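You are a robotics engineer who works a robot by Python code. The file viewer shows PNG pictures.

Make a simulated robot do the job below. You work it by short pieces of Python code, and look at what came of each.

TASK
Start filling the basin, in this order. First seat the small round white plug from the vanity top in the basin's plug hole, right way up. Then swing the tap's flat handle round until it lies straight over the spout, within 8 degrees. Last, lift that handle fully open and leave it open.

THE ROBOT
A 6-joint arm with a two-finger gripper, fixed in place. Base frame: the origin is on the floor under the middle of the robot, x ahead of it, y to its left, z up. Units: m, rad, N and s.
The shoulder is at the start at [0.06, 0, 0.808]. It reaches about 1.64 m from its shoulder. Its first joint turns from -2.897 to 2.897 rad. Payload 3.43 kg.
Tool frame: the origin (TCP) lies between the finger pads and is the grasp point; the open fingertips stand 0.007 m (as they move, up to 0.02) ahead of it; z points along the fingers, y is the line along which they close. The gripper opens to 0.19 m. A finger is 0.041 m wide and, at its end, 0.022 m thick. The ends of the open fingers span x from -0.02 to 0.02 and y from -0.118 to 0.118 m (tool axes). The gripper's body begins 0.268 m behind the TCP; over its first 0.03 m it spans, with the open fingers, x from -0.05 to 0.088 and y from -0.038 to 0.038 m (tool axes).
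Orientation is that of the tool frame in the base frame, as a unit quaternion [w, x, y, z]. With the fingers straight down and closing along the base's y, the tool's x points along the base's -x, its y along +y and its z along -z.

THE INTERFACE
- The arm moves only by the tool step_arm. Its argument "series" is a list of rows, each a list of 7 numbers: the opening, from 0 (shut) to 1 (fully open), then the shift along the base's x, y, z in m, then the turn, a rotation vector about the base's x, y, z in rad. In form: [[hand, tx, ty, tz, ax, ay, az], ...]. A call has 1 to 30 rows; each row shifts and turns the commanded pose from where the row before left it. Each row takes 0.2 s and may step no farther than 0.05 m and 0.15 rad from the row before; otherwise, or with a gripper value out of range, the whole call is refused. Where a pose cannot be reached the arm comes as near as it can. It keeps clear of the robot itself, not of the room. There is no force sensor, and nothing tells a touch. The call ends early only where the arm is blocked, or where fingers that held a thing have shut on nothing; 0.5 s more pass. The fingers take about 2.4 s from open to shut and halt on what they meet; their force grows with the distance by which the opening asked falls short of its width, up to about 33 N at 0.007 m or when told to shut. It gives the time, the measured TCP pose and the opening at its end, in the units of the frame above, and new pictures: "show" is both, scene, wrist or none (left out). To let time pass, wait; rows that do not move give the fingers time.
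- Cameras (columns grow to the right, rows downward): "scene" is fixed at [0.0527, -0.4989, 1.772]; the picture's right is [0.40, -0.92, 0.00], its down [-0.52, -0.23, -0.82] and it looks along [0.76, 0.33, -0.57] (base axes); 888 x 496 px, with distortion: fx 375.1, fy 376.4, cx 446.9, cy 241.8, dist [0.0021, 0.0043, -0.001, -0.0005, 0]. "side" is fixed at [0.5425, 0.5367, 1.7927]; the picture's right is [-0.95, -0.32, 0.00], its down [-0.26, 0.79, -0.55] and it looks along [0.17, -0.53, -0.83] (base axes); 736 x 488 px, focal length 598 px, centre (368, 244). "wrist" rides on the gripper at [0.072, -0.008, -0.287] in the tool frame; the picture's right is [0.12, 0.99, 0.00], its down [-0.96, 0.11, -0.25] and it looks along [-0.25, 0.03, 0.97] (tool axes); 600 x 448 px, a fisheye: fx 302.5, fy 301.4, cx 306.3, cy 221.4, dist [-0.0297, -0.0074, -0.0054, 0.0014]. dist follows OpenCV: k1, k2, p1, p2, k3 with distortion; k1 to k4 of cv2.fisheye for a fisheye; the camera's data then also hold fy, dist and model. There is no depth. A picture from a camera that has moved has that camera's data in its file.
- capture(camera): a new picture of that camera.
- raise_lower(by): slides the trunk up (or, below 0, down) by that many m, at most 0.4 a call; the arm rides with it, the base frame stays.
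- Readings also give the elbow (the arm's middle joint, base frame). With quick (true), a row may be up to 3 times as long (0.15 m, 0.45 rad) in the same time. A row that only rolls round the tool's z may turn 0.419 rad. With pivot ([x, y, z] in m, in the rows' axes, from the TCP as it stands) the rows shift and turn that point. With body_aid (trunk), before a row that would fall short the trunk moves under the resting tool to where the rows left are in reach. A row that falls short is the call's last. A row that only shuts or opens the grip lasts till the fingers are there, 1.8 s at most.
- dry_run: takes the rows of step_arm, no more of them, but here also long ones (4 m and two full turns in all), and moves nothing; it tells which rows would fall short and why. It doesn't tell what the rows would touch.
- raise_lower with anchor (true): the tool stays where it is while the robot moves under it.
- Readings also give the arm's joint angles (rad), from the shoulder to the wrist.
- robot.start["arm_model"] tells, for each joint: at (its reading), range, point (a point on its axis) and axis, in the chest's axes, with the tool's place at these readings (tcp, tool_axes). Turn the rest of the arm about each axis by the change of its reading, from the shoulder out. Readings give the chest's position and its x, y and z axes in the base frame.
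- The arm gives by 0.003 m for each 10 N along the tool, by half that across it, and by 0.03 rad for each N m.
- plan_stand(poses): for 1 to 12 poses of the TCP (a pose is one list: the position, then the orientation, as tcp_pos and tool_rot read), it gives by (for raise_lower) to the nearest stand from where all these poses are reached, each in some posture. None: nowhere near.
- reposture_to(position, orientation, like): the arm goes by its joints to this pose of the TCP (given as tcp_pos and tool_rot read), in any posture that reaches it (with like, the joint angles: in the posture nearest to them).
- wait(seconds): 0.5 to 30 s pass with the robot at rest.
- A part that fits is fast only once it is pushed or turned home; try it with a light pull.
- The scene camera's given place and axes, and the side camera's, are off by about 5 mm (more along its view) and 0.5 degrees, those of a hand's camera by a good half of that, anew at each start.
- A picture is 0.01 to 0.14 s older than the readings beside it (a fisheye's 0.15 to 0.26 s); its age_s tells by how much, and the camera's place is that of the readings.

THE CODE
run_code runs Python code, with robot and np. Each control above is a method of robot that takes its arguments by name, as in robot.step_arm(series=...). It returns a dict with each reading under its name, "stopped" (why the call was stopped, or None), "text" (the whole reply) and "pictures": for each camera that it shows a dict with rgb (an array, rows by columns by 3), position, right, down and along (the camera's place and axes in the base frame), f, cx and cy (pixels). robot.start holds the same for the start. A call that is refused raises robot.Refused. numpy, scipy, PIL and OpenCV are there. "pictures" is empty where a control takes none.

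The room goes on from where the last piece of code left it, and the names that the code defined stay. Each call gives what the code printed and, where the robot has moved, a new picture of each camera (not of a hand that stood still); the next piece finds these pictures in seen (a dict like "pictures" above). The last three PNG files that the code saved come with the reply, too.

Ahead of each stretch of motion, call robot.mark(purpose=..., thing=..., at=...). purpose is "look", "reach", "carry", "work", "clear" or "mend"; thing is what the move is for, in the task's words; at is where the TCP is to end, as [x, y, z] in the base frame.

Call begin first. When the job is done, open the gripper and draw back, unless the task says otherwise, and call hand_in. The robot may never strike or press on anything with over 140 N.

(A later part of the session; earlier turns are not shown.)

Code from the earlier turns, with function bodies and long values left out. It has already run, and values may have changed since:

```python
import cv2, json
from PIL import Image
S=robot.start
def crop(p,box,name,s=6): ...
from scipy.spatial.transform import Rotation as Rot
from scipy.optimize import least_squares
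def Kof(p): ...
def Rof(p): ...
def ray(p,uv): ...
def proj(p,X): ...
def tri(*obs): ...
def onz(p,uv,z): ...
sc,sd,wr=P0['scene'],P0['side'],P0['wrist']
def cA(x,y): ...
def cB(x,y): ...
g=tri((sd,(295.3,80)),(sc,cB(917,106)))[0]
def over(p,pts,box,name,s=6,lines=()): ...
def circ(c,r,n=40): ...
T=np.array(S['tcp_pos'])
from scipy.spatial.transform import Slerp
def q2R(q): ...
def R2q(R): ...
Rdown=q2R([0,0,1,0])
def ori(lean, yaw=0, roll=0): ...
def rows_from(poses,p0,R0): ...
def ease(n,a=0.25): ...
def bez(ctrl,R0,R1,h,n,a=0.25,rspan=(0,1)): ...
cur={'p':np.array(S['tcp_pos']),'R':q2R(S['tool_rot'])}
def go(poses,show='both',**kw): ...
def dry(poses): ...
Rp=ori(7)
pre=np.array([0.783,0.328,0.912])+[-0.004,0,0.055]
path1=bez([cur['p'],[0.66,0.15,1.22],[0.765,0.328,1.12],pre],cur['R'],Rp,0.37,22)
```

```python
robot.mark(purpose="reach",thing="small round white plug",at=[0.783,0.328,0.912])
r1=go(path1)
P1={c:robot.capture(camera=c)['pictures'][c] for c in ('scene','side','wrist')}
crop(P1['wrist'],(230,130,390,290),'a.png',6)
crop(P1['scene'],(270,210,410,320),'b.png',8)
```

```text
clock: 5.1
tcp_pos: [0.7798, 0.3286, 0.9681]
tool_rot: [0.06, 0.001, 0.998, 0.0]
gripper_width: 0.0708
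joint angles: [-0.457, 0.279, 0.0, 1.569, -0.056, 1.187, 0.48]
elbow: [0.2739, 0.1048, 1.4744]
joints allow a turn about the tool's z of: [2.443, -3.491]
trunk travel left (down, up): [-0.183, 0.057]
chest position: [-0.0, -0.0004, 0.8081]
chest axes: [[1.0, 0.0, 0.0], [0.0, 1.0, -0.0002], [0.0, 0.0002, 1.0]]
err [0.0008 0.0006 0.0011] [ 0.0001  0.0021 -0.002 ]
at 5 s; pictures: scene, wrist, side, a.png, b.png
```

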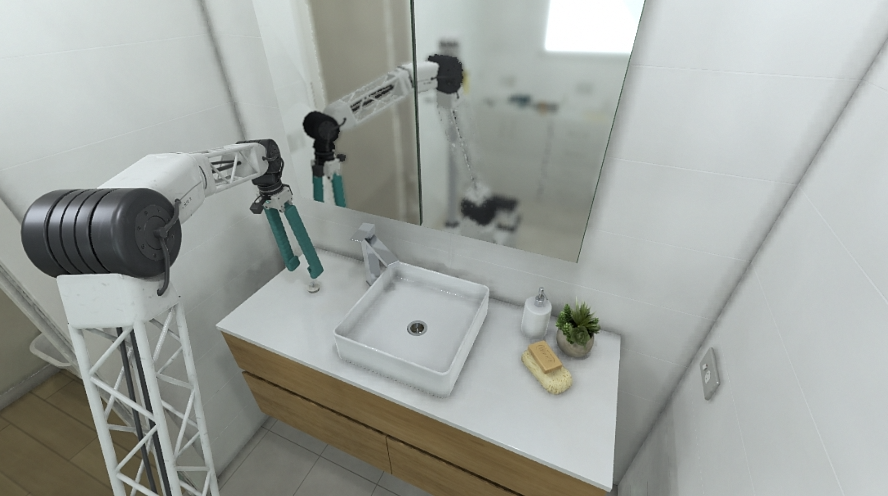

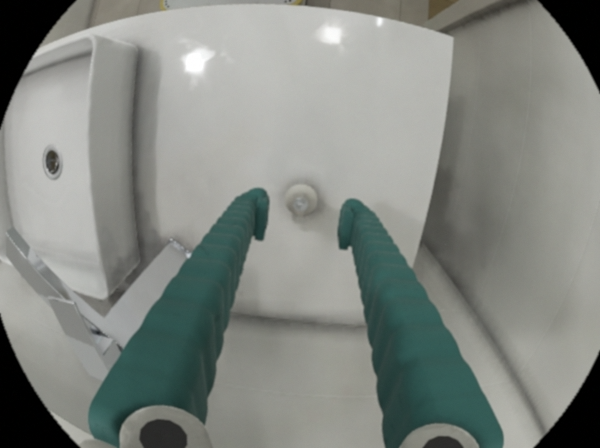

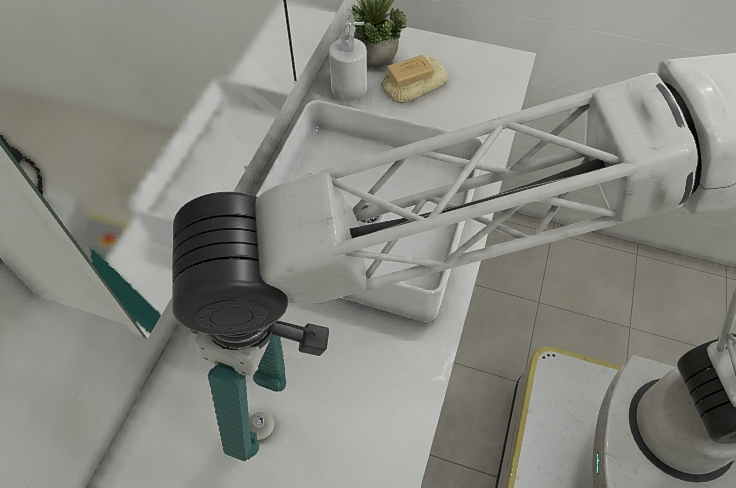

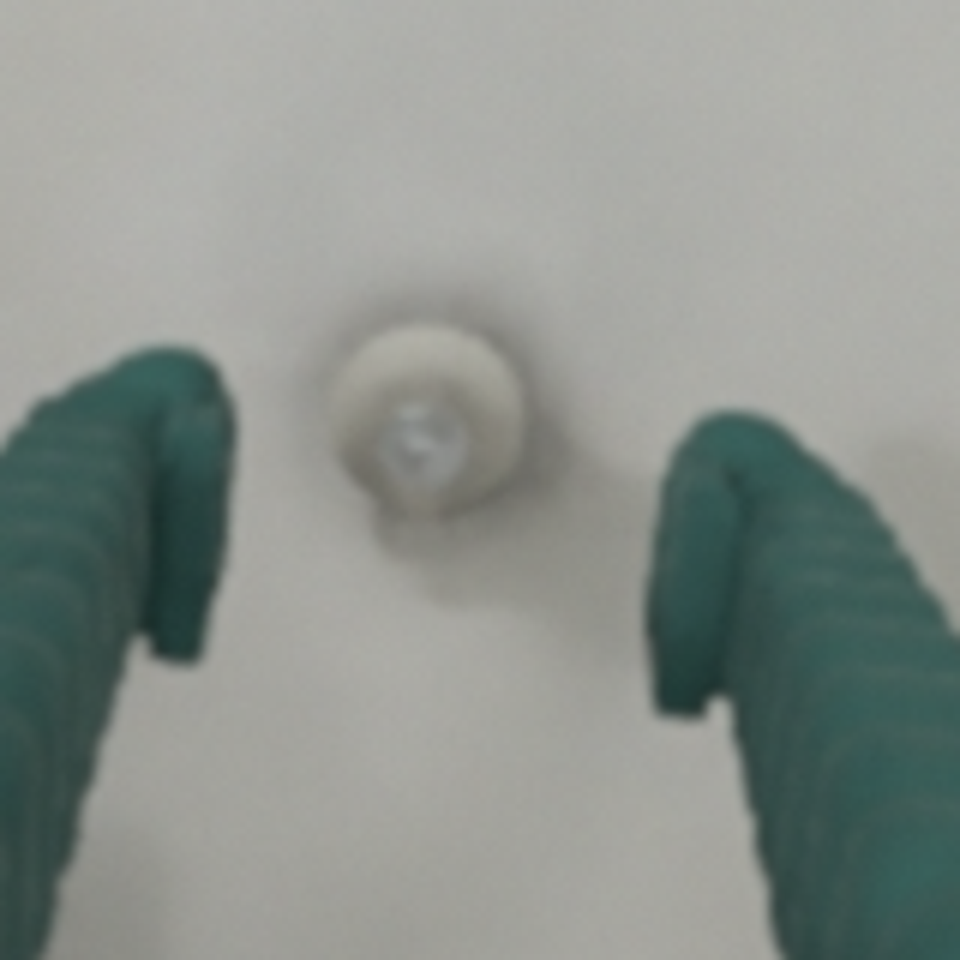

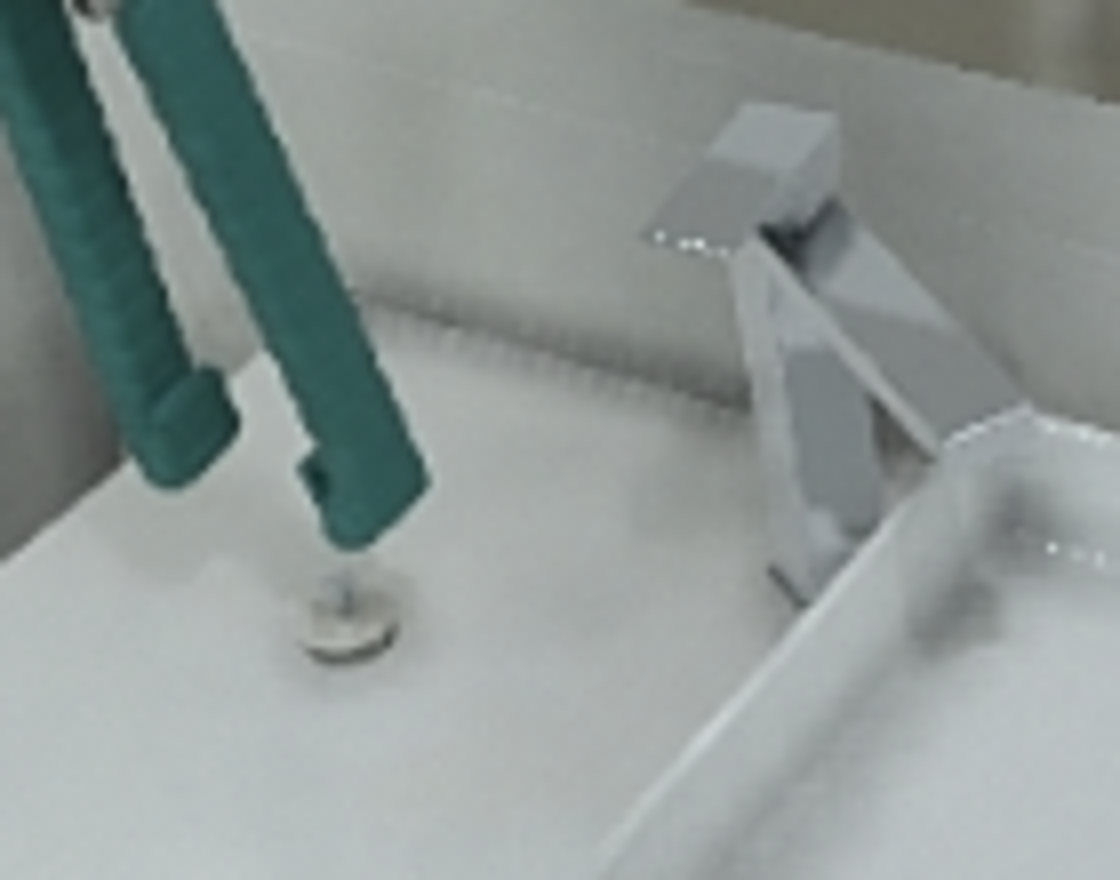

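```python
def tp(r,X): return np.array(r['tcp_pos'])+q2R(r['tool_rot']).apply(X)
w1=P1['wrist']
def C(box,s): return lambda x,y:(box[0]+x/s-.5,box[1]+y/s-.5)
cw=C((230,130),6)
print(tri((w1,cw(422,443)),(sd,(230+402/14-.5,395+372/14-.5)),(sc,cB(158,514))))
print(tri((w1,cw(428,420)),(sd,(230+428/14-.5,395+430/14-.5)),(sc,cB(165,543))))
def fl(r,w,zt=.019):
    L=[]
    for s in (1,-1):
        L.append([tp(r,x) for x in ([.02,s*w/2,-.015],[.02,s*w/2,zt],[-.02,s*w/2,zt],[-.02,s*w/2,-.015],[.02,s*w/2,-.015])])
        L.append([tp(r,x) for x in ([.02,s*w/2,zt],[.02,s*(w/2+.022),zt],[-.02,s*(w/2+.022),zt],[-.02,s*w/2,zt])])
    return L
over(w1,[],(230,160,390,280),'a.png',7,fl(r1,.0708))
over(P1['side'],[],(200,350,310,480),'s1.png',8,fl(r1,.0708))
over(P1['scene'],[],(275,240,335,305),'s2.png',16,fl(r1,.0708))
def hcat(names,out):
    ims=[Image.open(n) for n in names];W=sum(i.width for i in ims);H=max(i.height for i in ims);o=Image.new('RGB',(W,H));x=0
    for i in ims:o.paste(i,(x,0));x+=i.width
    o.save(out)
hcat(['s1.png','s2.png'],'b.png')
import os; os.remove('s1.png');os.remove('s2.png')
crop(w1,(0,130,210,390),'c.png',5)
```

```text
(array([0.7813, 0.3262, 0.908 ]), [array([3.6, 1.6]), array([ 2.1, -1.7]), array([0.5, 0.1])])
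(array([0.7817, 0.3268, 0.8887]), [array([3.4, 1. ]), array([ 1.8, -1.6]), array([0.5, 0. ])])
at 5 s; pictures: a.png, b.png, c.png
```

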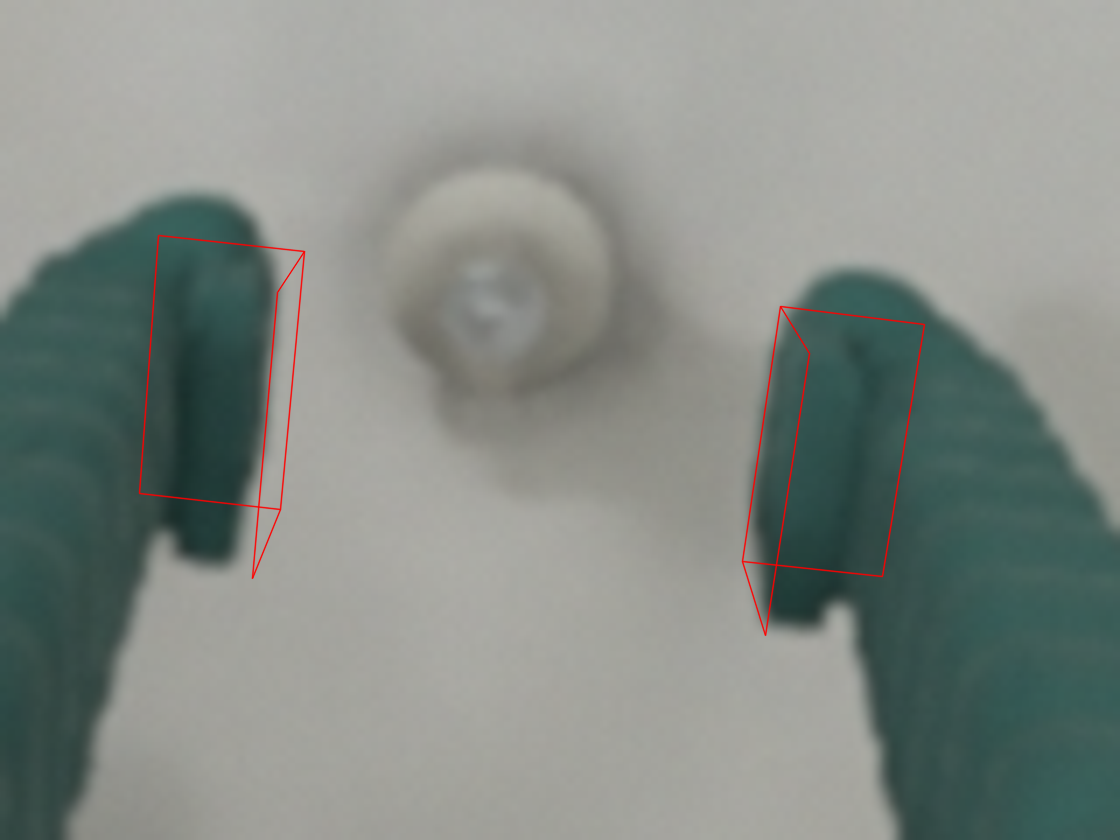

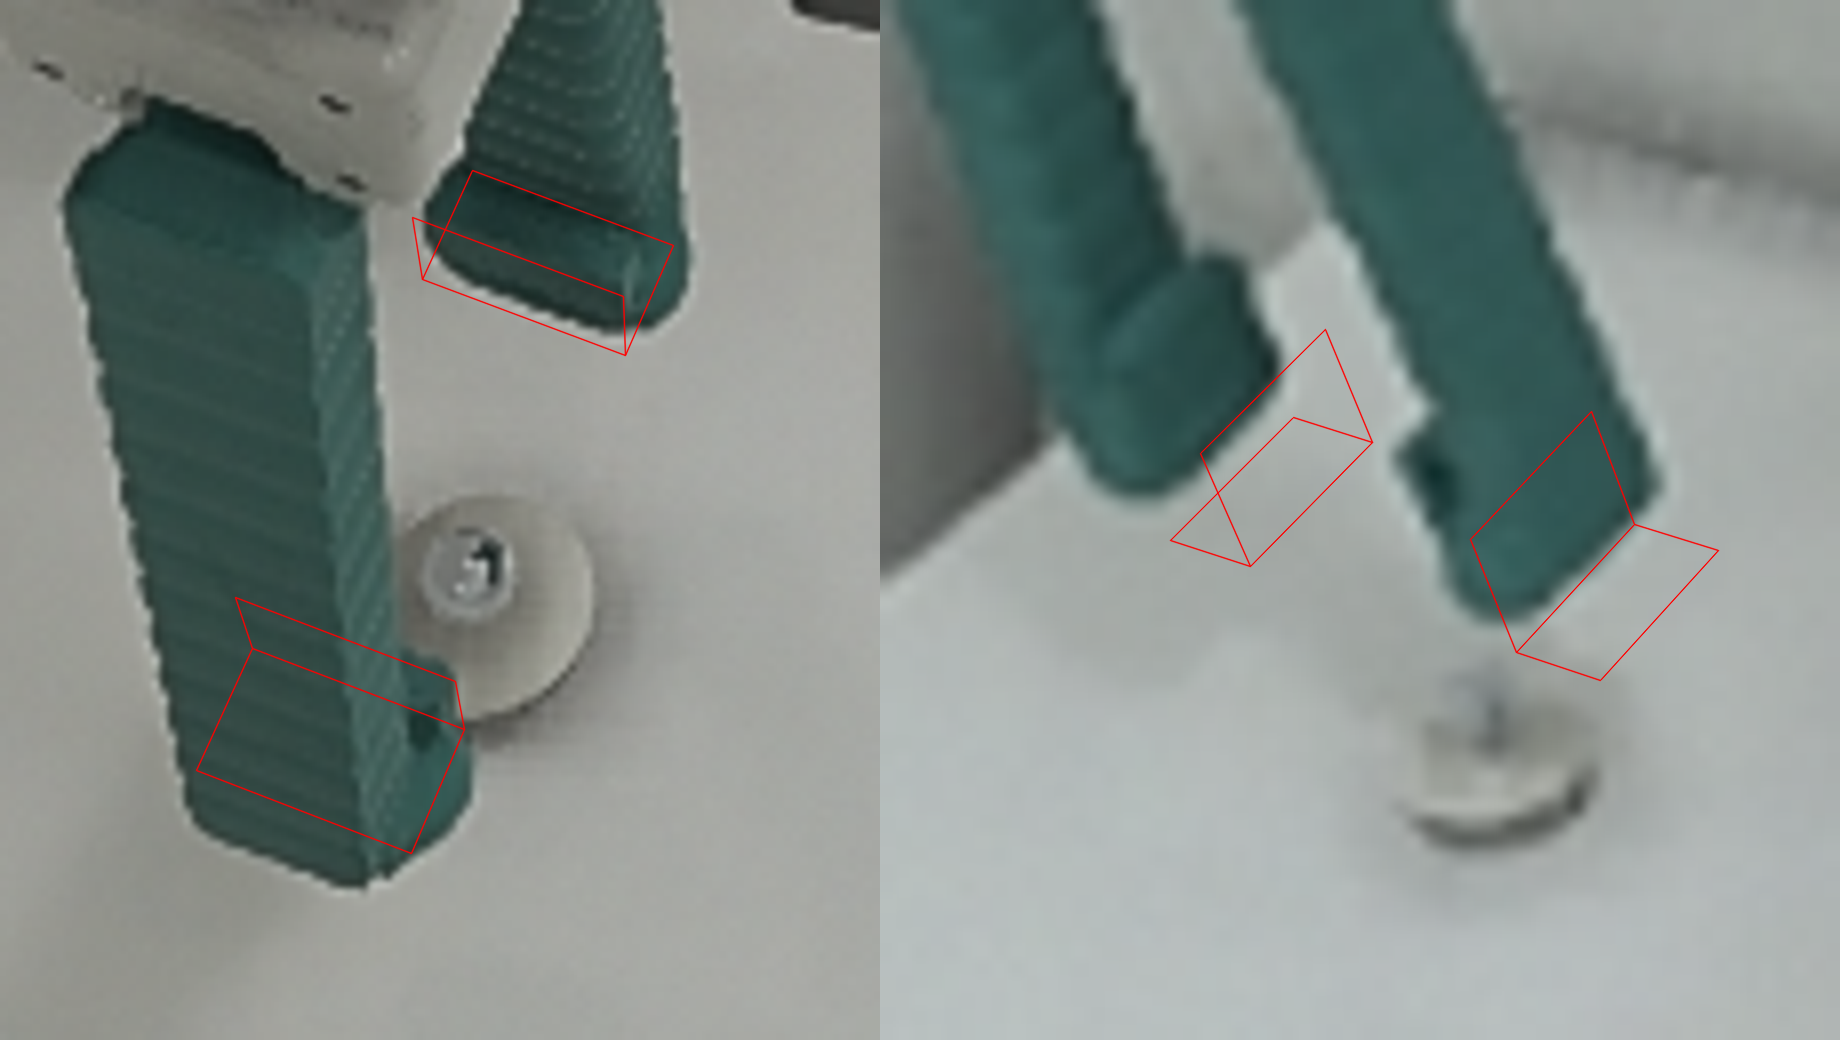

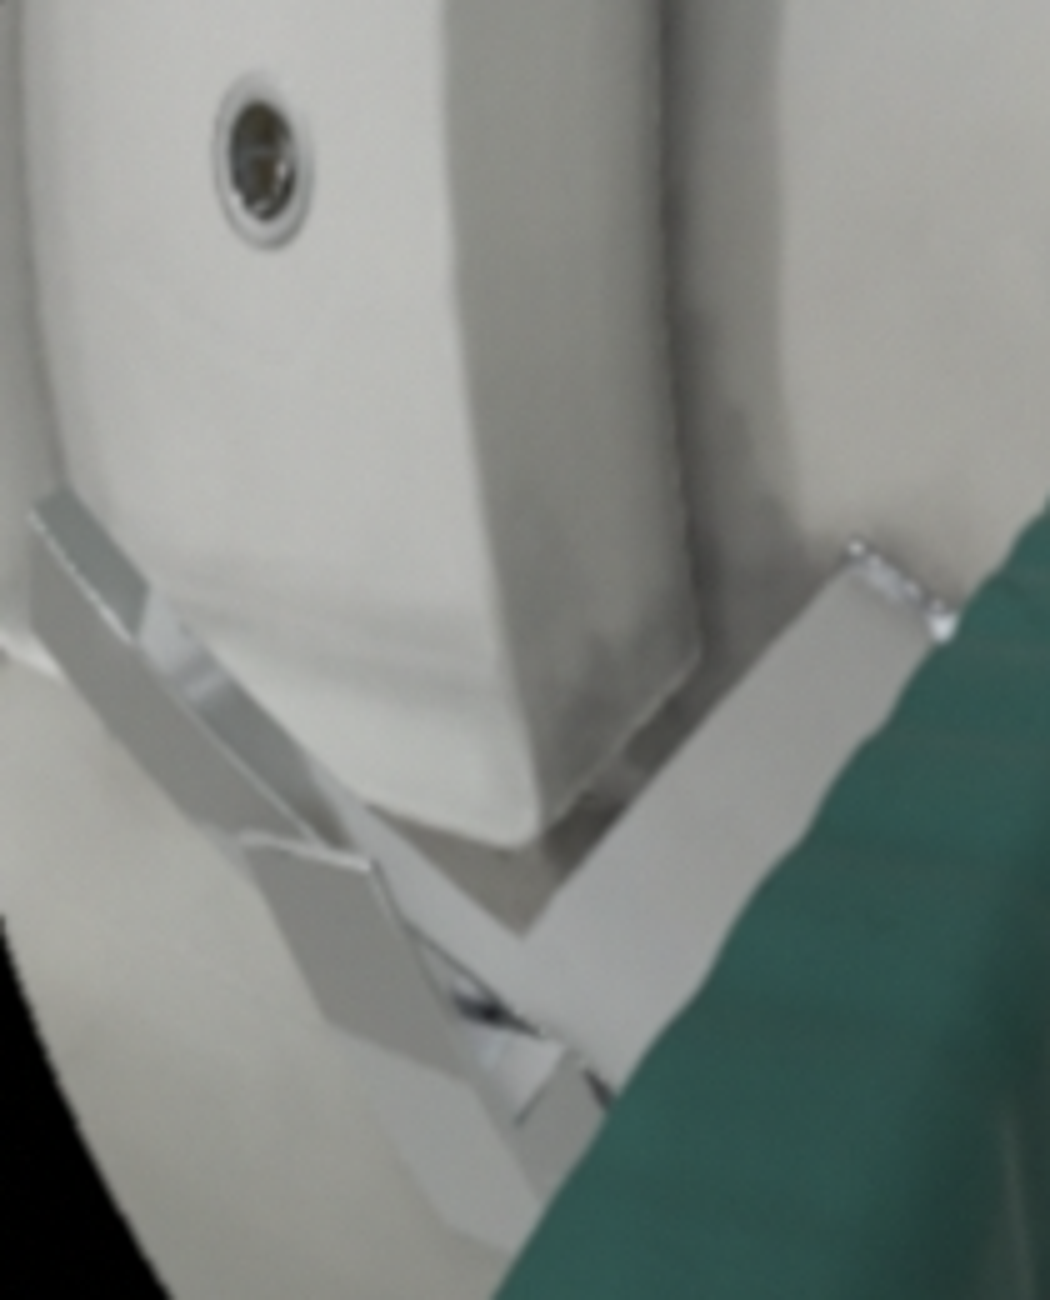

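```python
def patches(items,name,h=12,s=14,cols=4):
    tiles=[]
    for lab,p,uv in items:
        M=np.array([[1/s,0,uv[0]-h],[0,1/s,uv[1]-h]])
        t=cv2.warpAffine(p['rgb'],M,(2*h*s,2*h*s),flags=cv2.INTER_CUBIC|cv2.WARP_INVERSE_MAP,borderMode=cv2.BORDER_REPLICATE).astype(float)
        lo,hi=np.percentile(t,[0.5,99.5]);t=np.clip((t-lo)/(hi-lo)*255,0,255).astype(np.uint8).copy()
        c=h*s
        for a,b in (((c-14,c),(c-4,c)),((c+4,c),(c+14,c)),((c,c-14),(c,c-4)),((c,c+4),(c,c+14))): cv2.line(t,a,b,(255,0,0),1)
        cv2.putText(t,'%s %.1f %.1f'%(lab,uv[0],uv[1]),(4,16),0,0.55,(255,255,0),1);cv2.rectangle(t,(0,0),(2*c-1,2*c-1),(0,0,255),1)
        tiles.append(t)
    while len(tiles)%cols: tiles.append(np.zeros_like(tiles[0]))
    Image.fromarray(np.vstack([np.hstack(tiles[i:i+cols]) for i in range(0,len(tiles),cols)])).save(name)
sc1,sd1=P1['scene'],P1['side']
c5=C((0,130),5);c8=C((270,210),8);c7=C((340,240),7)
IM={'sc0':sc,'sd0':sd,'w0':wr,'sc1':sc1,'sd1':sd1,'w1':w1}
OBS={'drain':{'sd0':cA(938,320),'sc0':cB(889,826),'w0':(325,251),'w1':c5(263,160)},
'knob':{'sd1':C((200,350),8)(468,573),'sc0':cB(158,514),'w1':cw(422,443)},
'disc':{'sd1':C((200,350),8)(484,606),'sc0':cB(165,543),'w1':cw(428,420)},
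'spa':{'sd0':cA(652,115),'sc0':cB(757,353),'w0':c7(188,515),'w1':c5(33,512)},
'spb':{'sd0':cA(724,187),'sc0':cB(686,390),'w0':c7(255,425),'w1':c5(135,645)},
'h1':{'sd0':cA(461,372),'sc1':c8(730,257),'w1':c5(240,838)},
'h2':{'sd0':cA(428,490),'sc1':c8(642,236),'w1':c5(372,866)},
'FR':{'sd0':(535.3,53),'sc0':(611.2,488.2),'w0':(131.5,150)},
'FL':{'sc0':(215.5,324.8),'w0':(518,198),'w1':(453,38)},
'tb':{'sd0':cA(408,797),'w0':c7(412,372),'w1':c5(855,543)},
}
it=[(k+' '+c,IM[c],uv) for k,v in OBS.items() for c,uv in v.items()]
patches(it[:20],'a.png',cols=5);patches(it[20:],'b.png',cols=5)
crop(sc1,(235,130,305,225),'s1.png',10);crop(sd1,(165,270,335,390),'s2.png',6);hcat(['s1.png','s2.png'],'c.png');os.remove('s1.png');os.remove('s2.png')
```

```text
at 5 s; pictures: a.png, b.png, c.png
```

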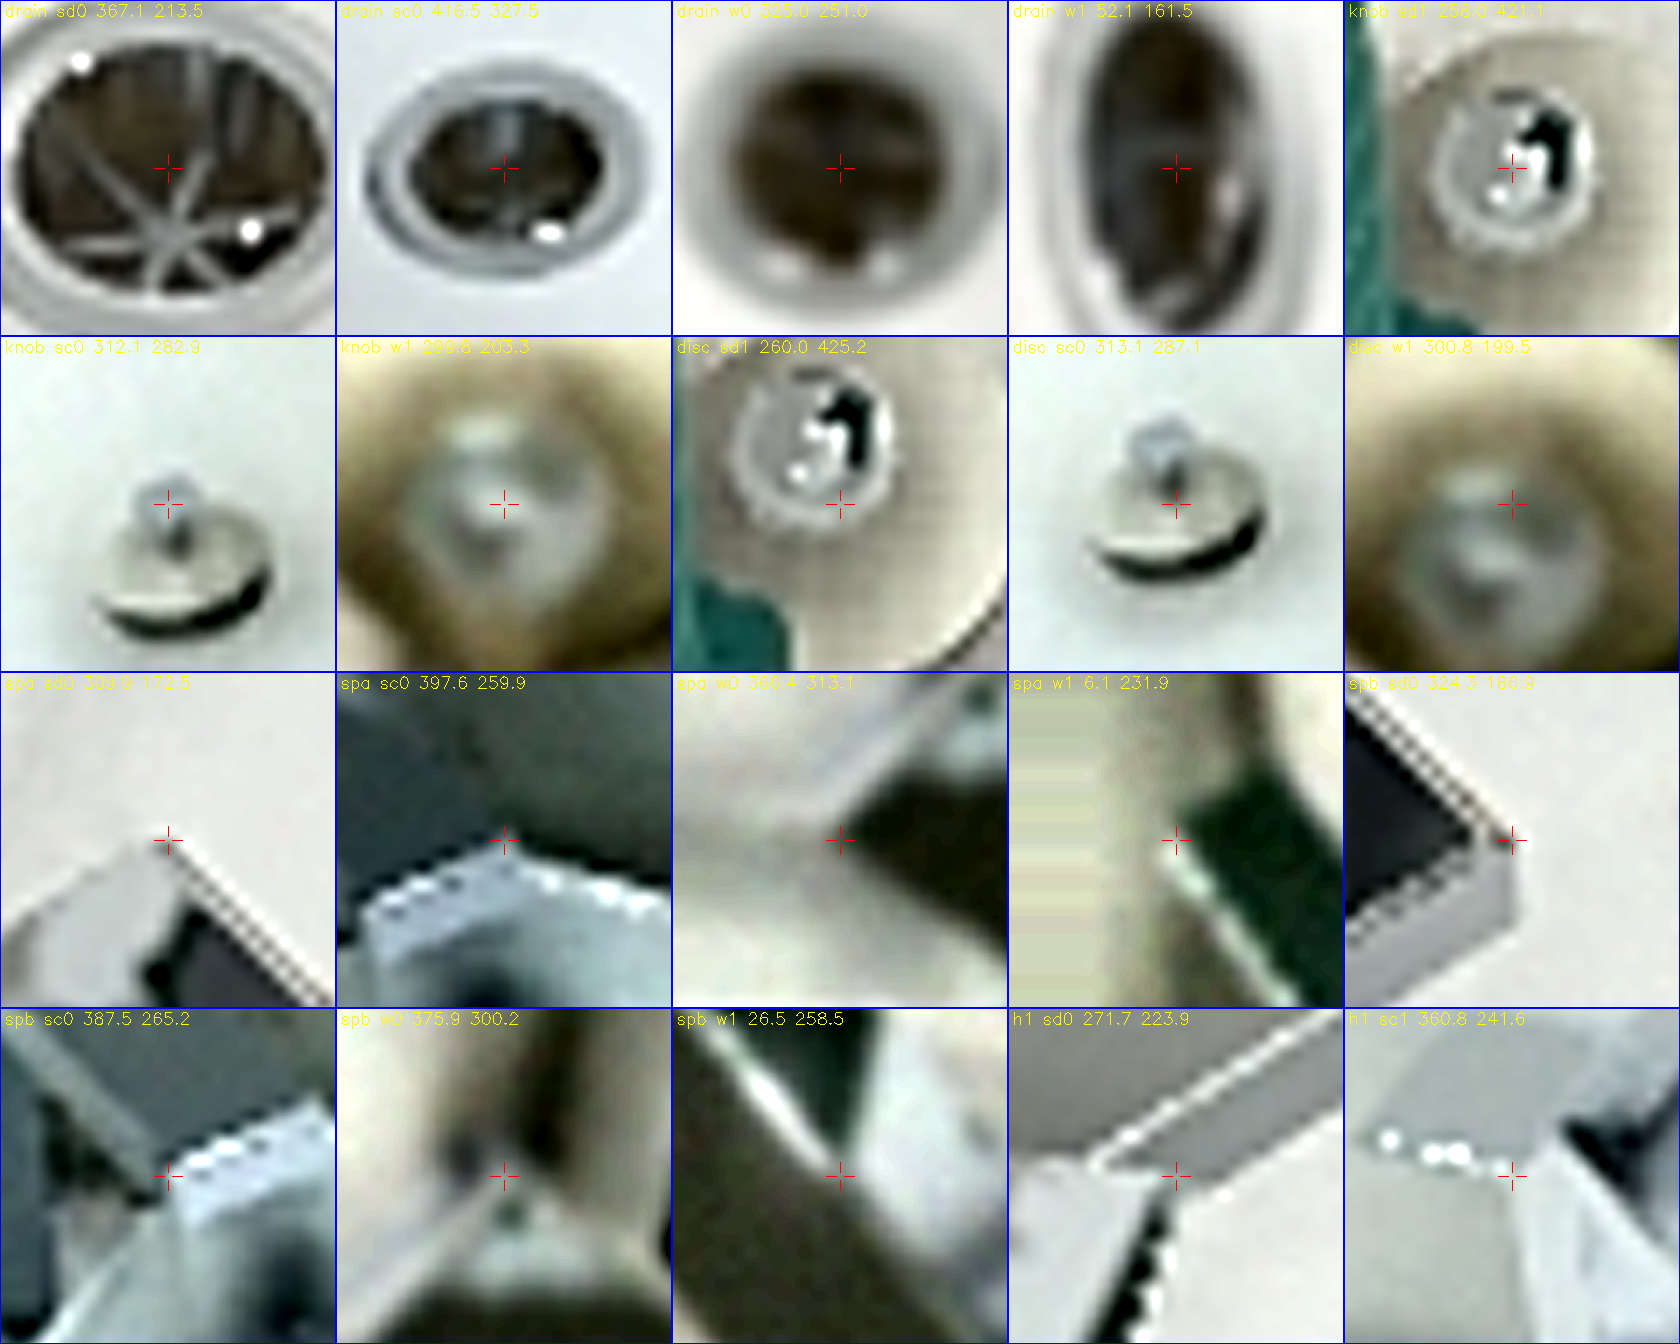

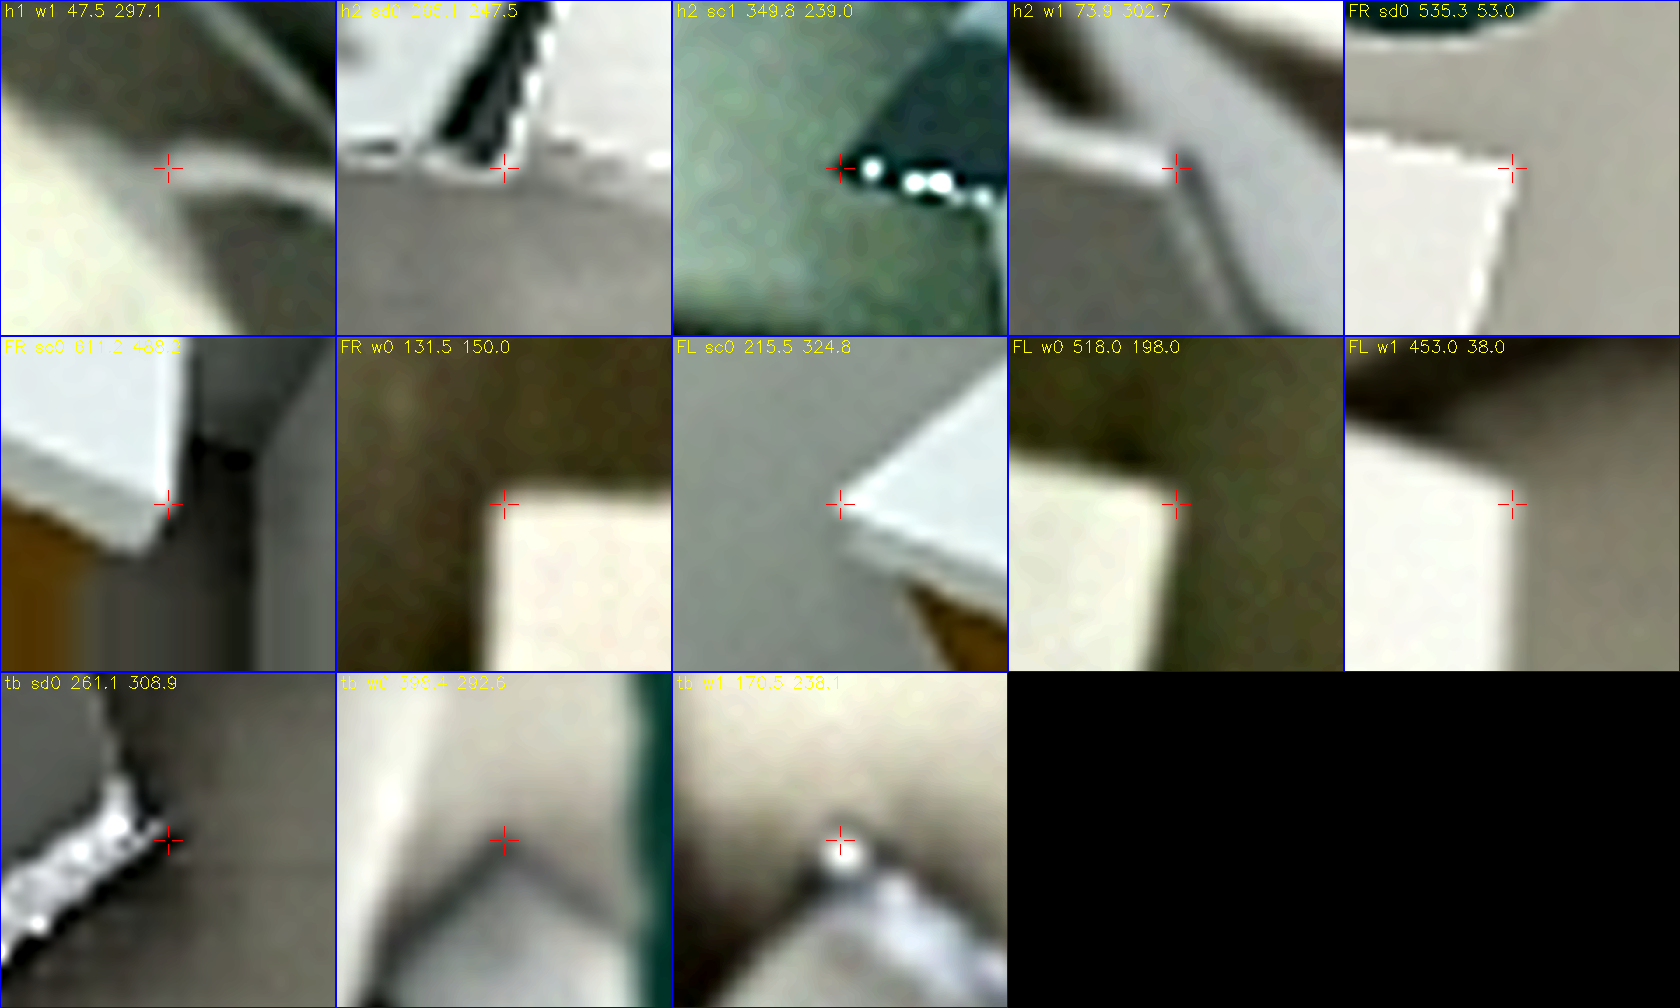

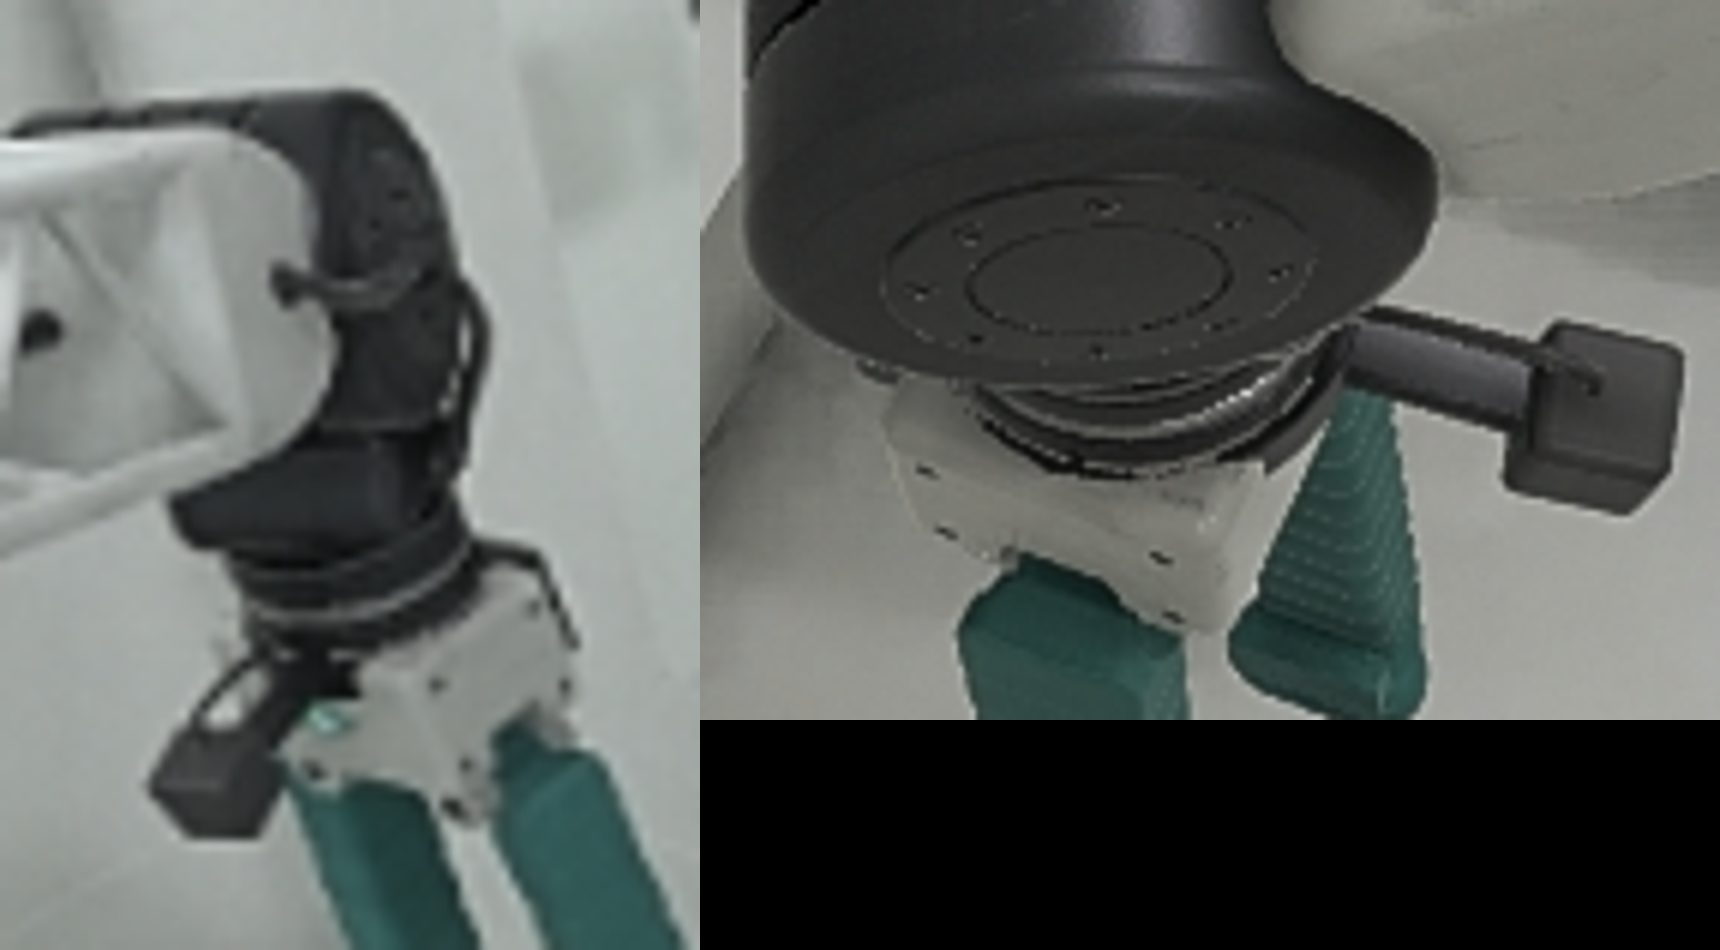

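```python
def adj(k,c,dx,dy): OBS[k][c]=(OBS[k][c][0]+dx,OBS[k][c][1]+dy)
adj('drain','sd0',.2,.1);adj('drain','sc0',.1,.2);adj('drain','w0',0,.3);adj('knob','w1',.2,.4);adj('disc','sc0',0,-.2)
adj('spa','sd0',-.3,-.2);adj('spb','sd0',0,.4);adj('h1','sd0',0,-.3);adj('h1','w1',-.5,0);adj('h2','sd0',.8,.5)
adj('FR','sd0',.2,-.3);adj('FR','w0',-1,-.7);adj('FL','sc0',0,-.3);adj('FL','w0',0,-1.3);adj('FL','w1',0,-1.7);adj('tb','w1',0,-.5)
del OBS['spb']['w0']
RD={'0':S,'1':r1}
a0=C((300,0),5);a1=C((235,130),10);a2=C((165,270),6)
# tool features: (img, kind, sx, sy, uv)
TOBS=[('sc0','u',1,-1,a0(489,404)),('sc0','u',-1,-1,a0(556,377)),('sc0','l',1,-1,a0(496,503)),('sc0','l',-1,-1,a0(561,472)),('sc0','p',1,1,a0(310,540)),('sc0','p',1,-1,a0(462,562)),
('sc1','u',1,-1,a1(437,684)),('sc1','u',-1,-1,a1(533,604)),('sc1','l',1,-1,a1(467,765)),('sc1','l',-1,-1,a1(565,685)),('sc1','p',1,1,a1(318,770)),('sc1','p',1,-1,a1(452,807)),
('sd1','u',-1,1,a2(226,471)),('sd1','u',1,1,a2(460,557)),('sd1','l',-1,1,a2(247,533)),('sd1','l',1,1,a2(474,617))]
def corr(p,d):
    R=Rof(p);q=dict(p);q['position']=np.array(p['position'])+R.T@d[:3];Rn=Rot.from_rotvec(d[3:]).as_matrix()@R
    q['right'],q['down'],q['along']=Rn;return q
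def cam(n): return 2 if n[0]=='w' else (0 if n[:2]=='sc' else 1)
def BA(extra=None,verbose=True):
    keys=list(OBS);x0=np.r_[np.zeros(18),[.02,.038,-.3,-.275,.03,.025,-.25],np.concatenate([tri(*[(IM[c],uv) for c,uv in OBS[k].items()])[0] for k in keys])]
    sig=np.r_[[.004,.004,.007,.007,.007,.007]*2,[.002,.002,.004,.004,.004,.004]]
    def res(x,pr=False):
        cs={n:corr(p,x[6*cam(n):6*cam(n)+6]) for n,p in IM.items()};a,b,zu,zl,c,d,zp=x[18:25];X=dict(zip(keys,x[25:].reshape(-1,3)));o=[x[:18]/sig]
        for k in keys:
            e=[proj(cs[n],X[k])-uv for n,uv in OBS[k].items()];o+=[v/.5 for v in e]
            if pr:print(k,X[k],np.round(np.ravel(e),1))
        for n,kind,sx,sy,uv in TOBS:
            L={'u':[sx*a,sy*b,zu],'l':[sx*a,sy*b,zl],'p':[c,sy*d,zp]}[kind];e=proj(cs[n],tp(RD[n.lstrip('scdw')],L))-uv;o.append(e/.7)
            if pr and verbose>1:print(n,kind,np.round(e,1))
        o.append([(X['FR'][2]-X['FL'][2])/.0005,(X['spa'][2]-X['spb'][2])/.0005,(X['h1'][2]-X['h2'][2])/.0005,(X['tb'][2]-X['FL'][2]-.001)/.002]);o.append((X['knob']-X['disc'])[:2]/.0003)
        if extra:o.append(extra(cs,X))
        return np.concatenate(o)
    s=least_squares(res,x0,x_scale=.005,loss='soft_l1');res(s.x,verbose);cov=np.linalg.inv(s.jac.T@s.jac);sd_=np.sqrt(np.diag(cov))
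    print(s.x[:18].reshape(3,6),s.x[18:25],'sd drain,knob',sd_[25:31])
    return s.x[:18].reshape(3,6),dict(zip(keys,s.x[25:].reshape(-1,3)))
D,X=BA(verbose=2)
def fix(p): return corr(p,D[2] if p.get('model')=='fisheye' else D[0] if p.get('model')=='radial' else D[1])
over(fix(w1),[],(230,160,390,280),'a.png',7,fl(r1,.0708))
over(fix(P1['side']),[],(200,350,310,480),'s1.png',8,fl(r1,.0708))
over(fix(P1['scene']),[],(275,240,335,305),'s2.png',16,fl(r1,.0708));hcat(['s1.png','s2.png'],'b.png');os.remove('s1.png');os.remove('s2.png')
```

```text
drain [ 0.7592 -0.107   0.881 ] [-0.1 -0.1  0.1  0.3  0.3 -0.1 -0.1 -0. ]
knob [0.7894 0.322  0.8913] [ 0.1  0.2 -0.1  0.   0.1  0.2]
disc [0.7894 0.3221 0.8723] [ 0.  -0.1 -0.1  0.1 -0.2  0. ]
spa [ 0.8241 -0.0174  1.0733] [ 0.1  0.7  0.1  0.5 -0.2 -1.  -0.3 21.3]
spb [0.8236 0.0148 1.0732] [-22.    1.    0.9  -7.3  -9.2  -0.5]
h1 [0.8261 0.1112 1.1069] [ 1.1 -0.1  0.1 -0.5  0.3  0.1]
h2 [0.8194 0.1517 1.1069] [-0.4 -0.4 -1.1  0.3  0.  -0.2]
FR [ 0.5343 -0.7003  0.8602] [ 0.2 -0.1  0.1 -0.1  0.3  0.1]
FL [0.5298 0.4999 0.8602] [-0.4  0.2  0.4  1.3 -0.2 -0. ]
tb [0.8735 0.133  0.862 ] [ 0.  -0.4 -0.1 -0.3  0.4  0. ]
sc0 u [ 0.2 -0.1]
sc0 u [-0.2 -0. ]
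sc0 l [0.  0.1]
sc0 l [-0.3  0.1]
sc0 p [0.1 0.1]
sc0 p [-0.2  0. ]
sc1 u [ 0.3 -0.3]
sc1 u [0.3 0.3]
sc1 l [ 0.5 -0.5]
sc1 l [ 0.1 -0. ]
sc1 p [-0.3 -0.2]
sc1 p [ 0.3 -0.2]
sd1 u [-0.  -0.2]
sd1 u [0.4 0.1]
sd1 l [-0.2 -0.1]
sd1 l [-0.2  0. ]
[[ 0.0035 -0.0001 -0.0051  0.0049 -0.008   0.0054]
 [-0.0026  0.0001  0.0046 -0.003  -0.0018 -0.0002]
 [-0.0007  0.0031  0.0013  0.     -0.0003  0.0019]] [ 0.0197  0.038  -0.306  -0.279   0.022   0.0263 -0.2616] sd drain,knob [0.0021 0.0017 0.0036 0.0018 0.0012 0.0042]
at 5 s; pictures: a.png, b.png
```

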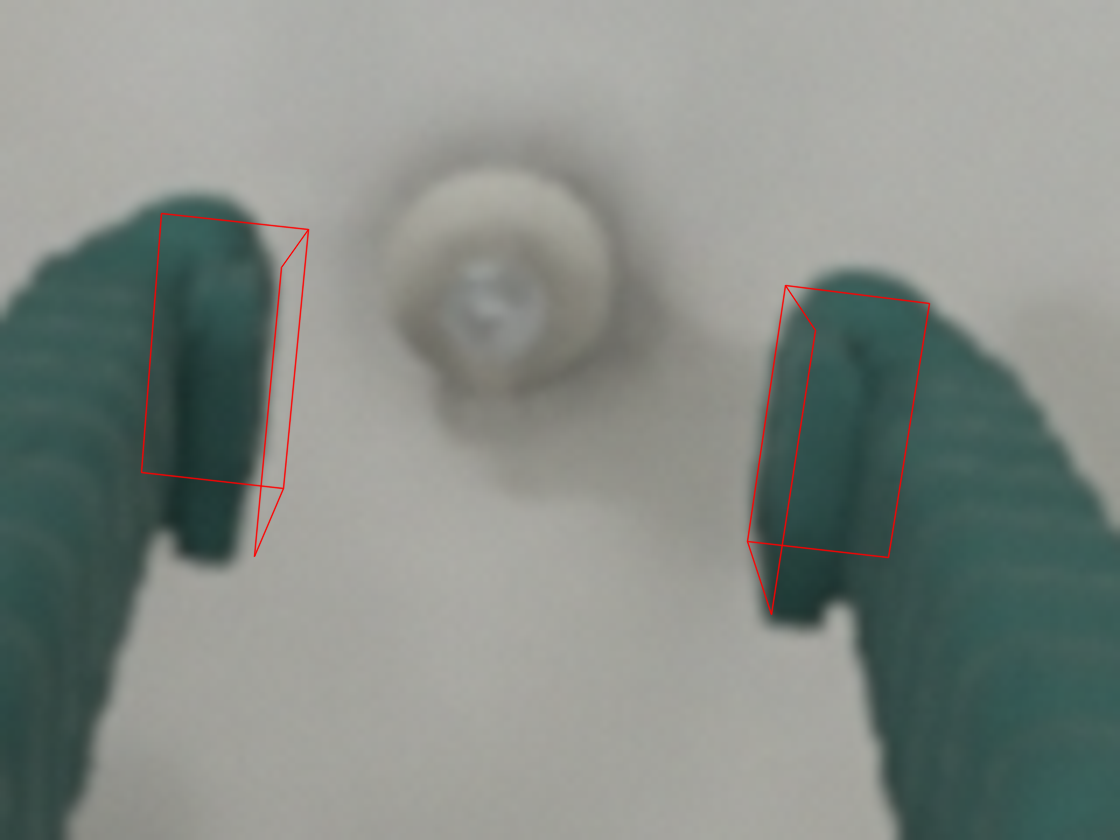

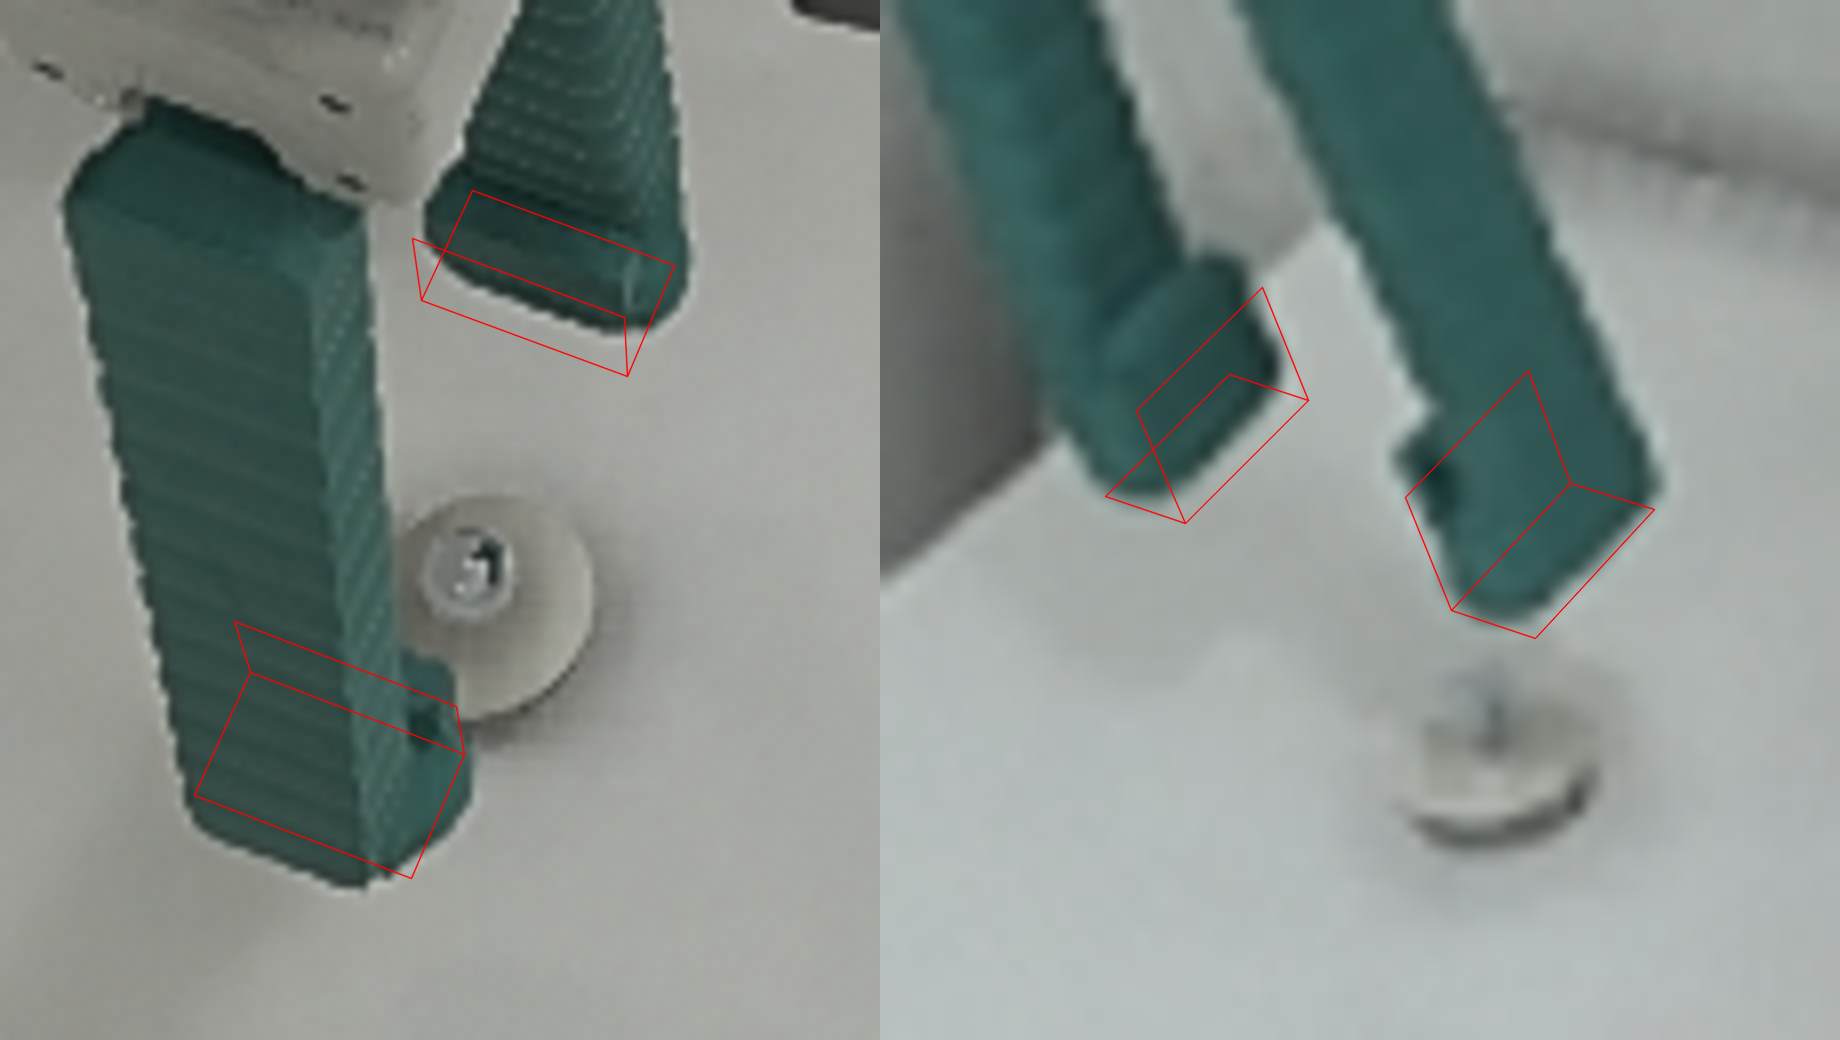

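```python
OBS['spb']['w1']=OBS['spa'].pop('w1')
uvT=proj(w1,r1['tcp_pos'])+[-1.5,-3.5]
def ex(cs,X): return (proj(cs['w1'],r1['tcp_pos'])-uvT)/[.6,1.5]
D,X=BA(ex)
over(fix(w1),[],(230,160,390,280),'a.png',7,fl(r1,.0708)+[circ(X['disc'],.0205)])
over(fix(P1['side']),[],(200,350,310,480),'s1.png',8,fl(r1,.0708)+[circ(X['disc'],.0205)])
over(fix(P1['scene']),[],(275,240,335,305),'s2.png',16,fl(r1,.0708)+[circ(X['disc'],.0205)]);hcat(['s1.png','s2.png'],'b.png');os.remove('s1.png');os.remove('s2.png')
```

```text
drain [ 0.759  -0.1055  0.8798] [-0.1  0.1  0.1  0.3  0.2 -0.2 -0.3  0.1]
knob [0.7894 0.3235 0.8899] [ 0.1  0.2 -0.1 -0.   0.   0.2]
disc [0.7894 0.3236 0.8709] [-0.  -0.1 -0.1  0.1 -0.2 -0. ]
spa [ 0.8247 -0.0166  1.0731] [-0.3  0.5  0.2  0.1 -0.5 -0.7]
spb [0.7929 0.0029 1.0727] [-0.4 -0.2 -0.5 -0.7 -0.4 -0.2]
h1 [0.8267 0.1113 1.1048] [ 1.   0.1  0.5 -0.3  0.2  0.2]
h2 [0.82   0.152  1.1048] [-0.5 -0.1 -0.7  0.4 -0.1 -0.1]
FR [ 0.5341 -0.6981  0.8593] [ 0.4 -0.   0.1 -0.1  0.3  0.2]
FL [0.53   0.5016 0.8593] [-0.4  0.2  0.3  1.1 -0.2 -0. ]
tb [0.8734 0.1345 0.8609] [ 0.1 -0.3 -0.1 -0.5  0.3  0.2]
[[ 0.0036 -0.0015 -0.002   0.0073 -0.0069  0.0039]
 [-0.0015 -0.0011  0.0028 -0.0005 -0.0006  0.0001]
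 [ 0.0007  0.0027  0.0025  0.0005 -0.0007  0.0008]] [ 0.0198  0.0383 -0.305  -0.2781  0.0217  0.0262 -0.2607] sd drain,knob [0.0018 0.0014 0.0035 0.0016 0.0008 0.004 ]
at 5 s; pictures: a.png, b.png
```

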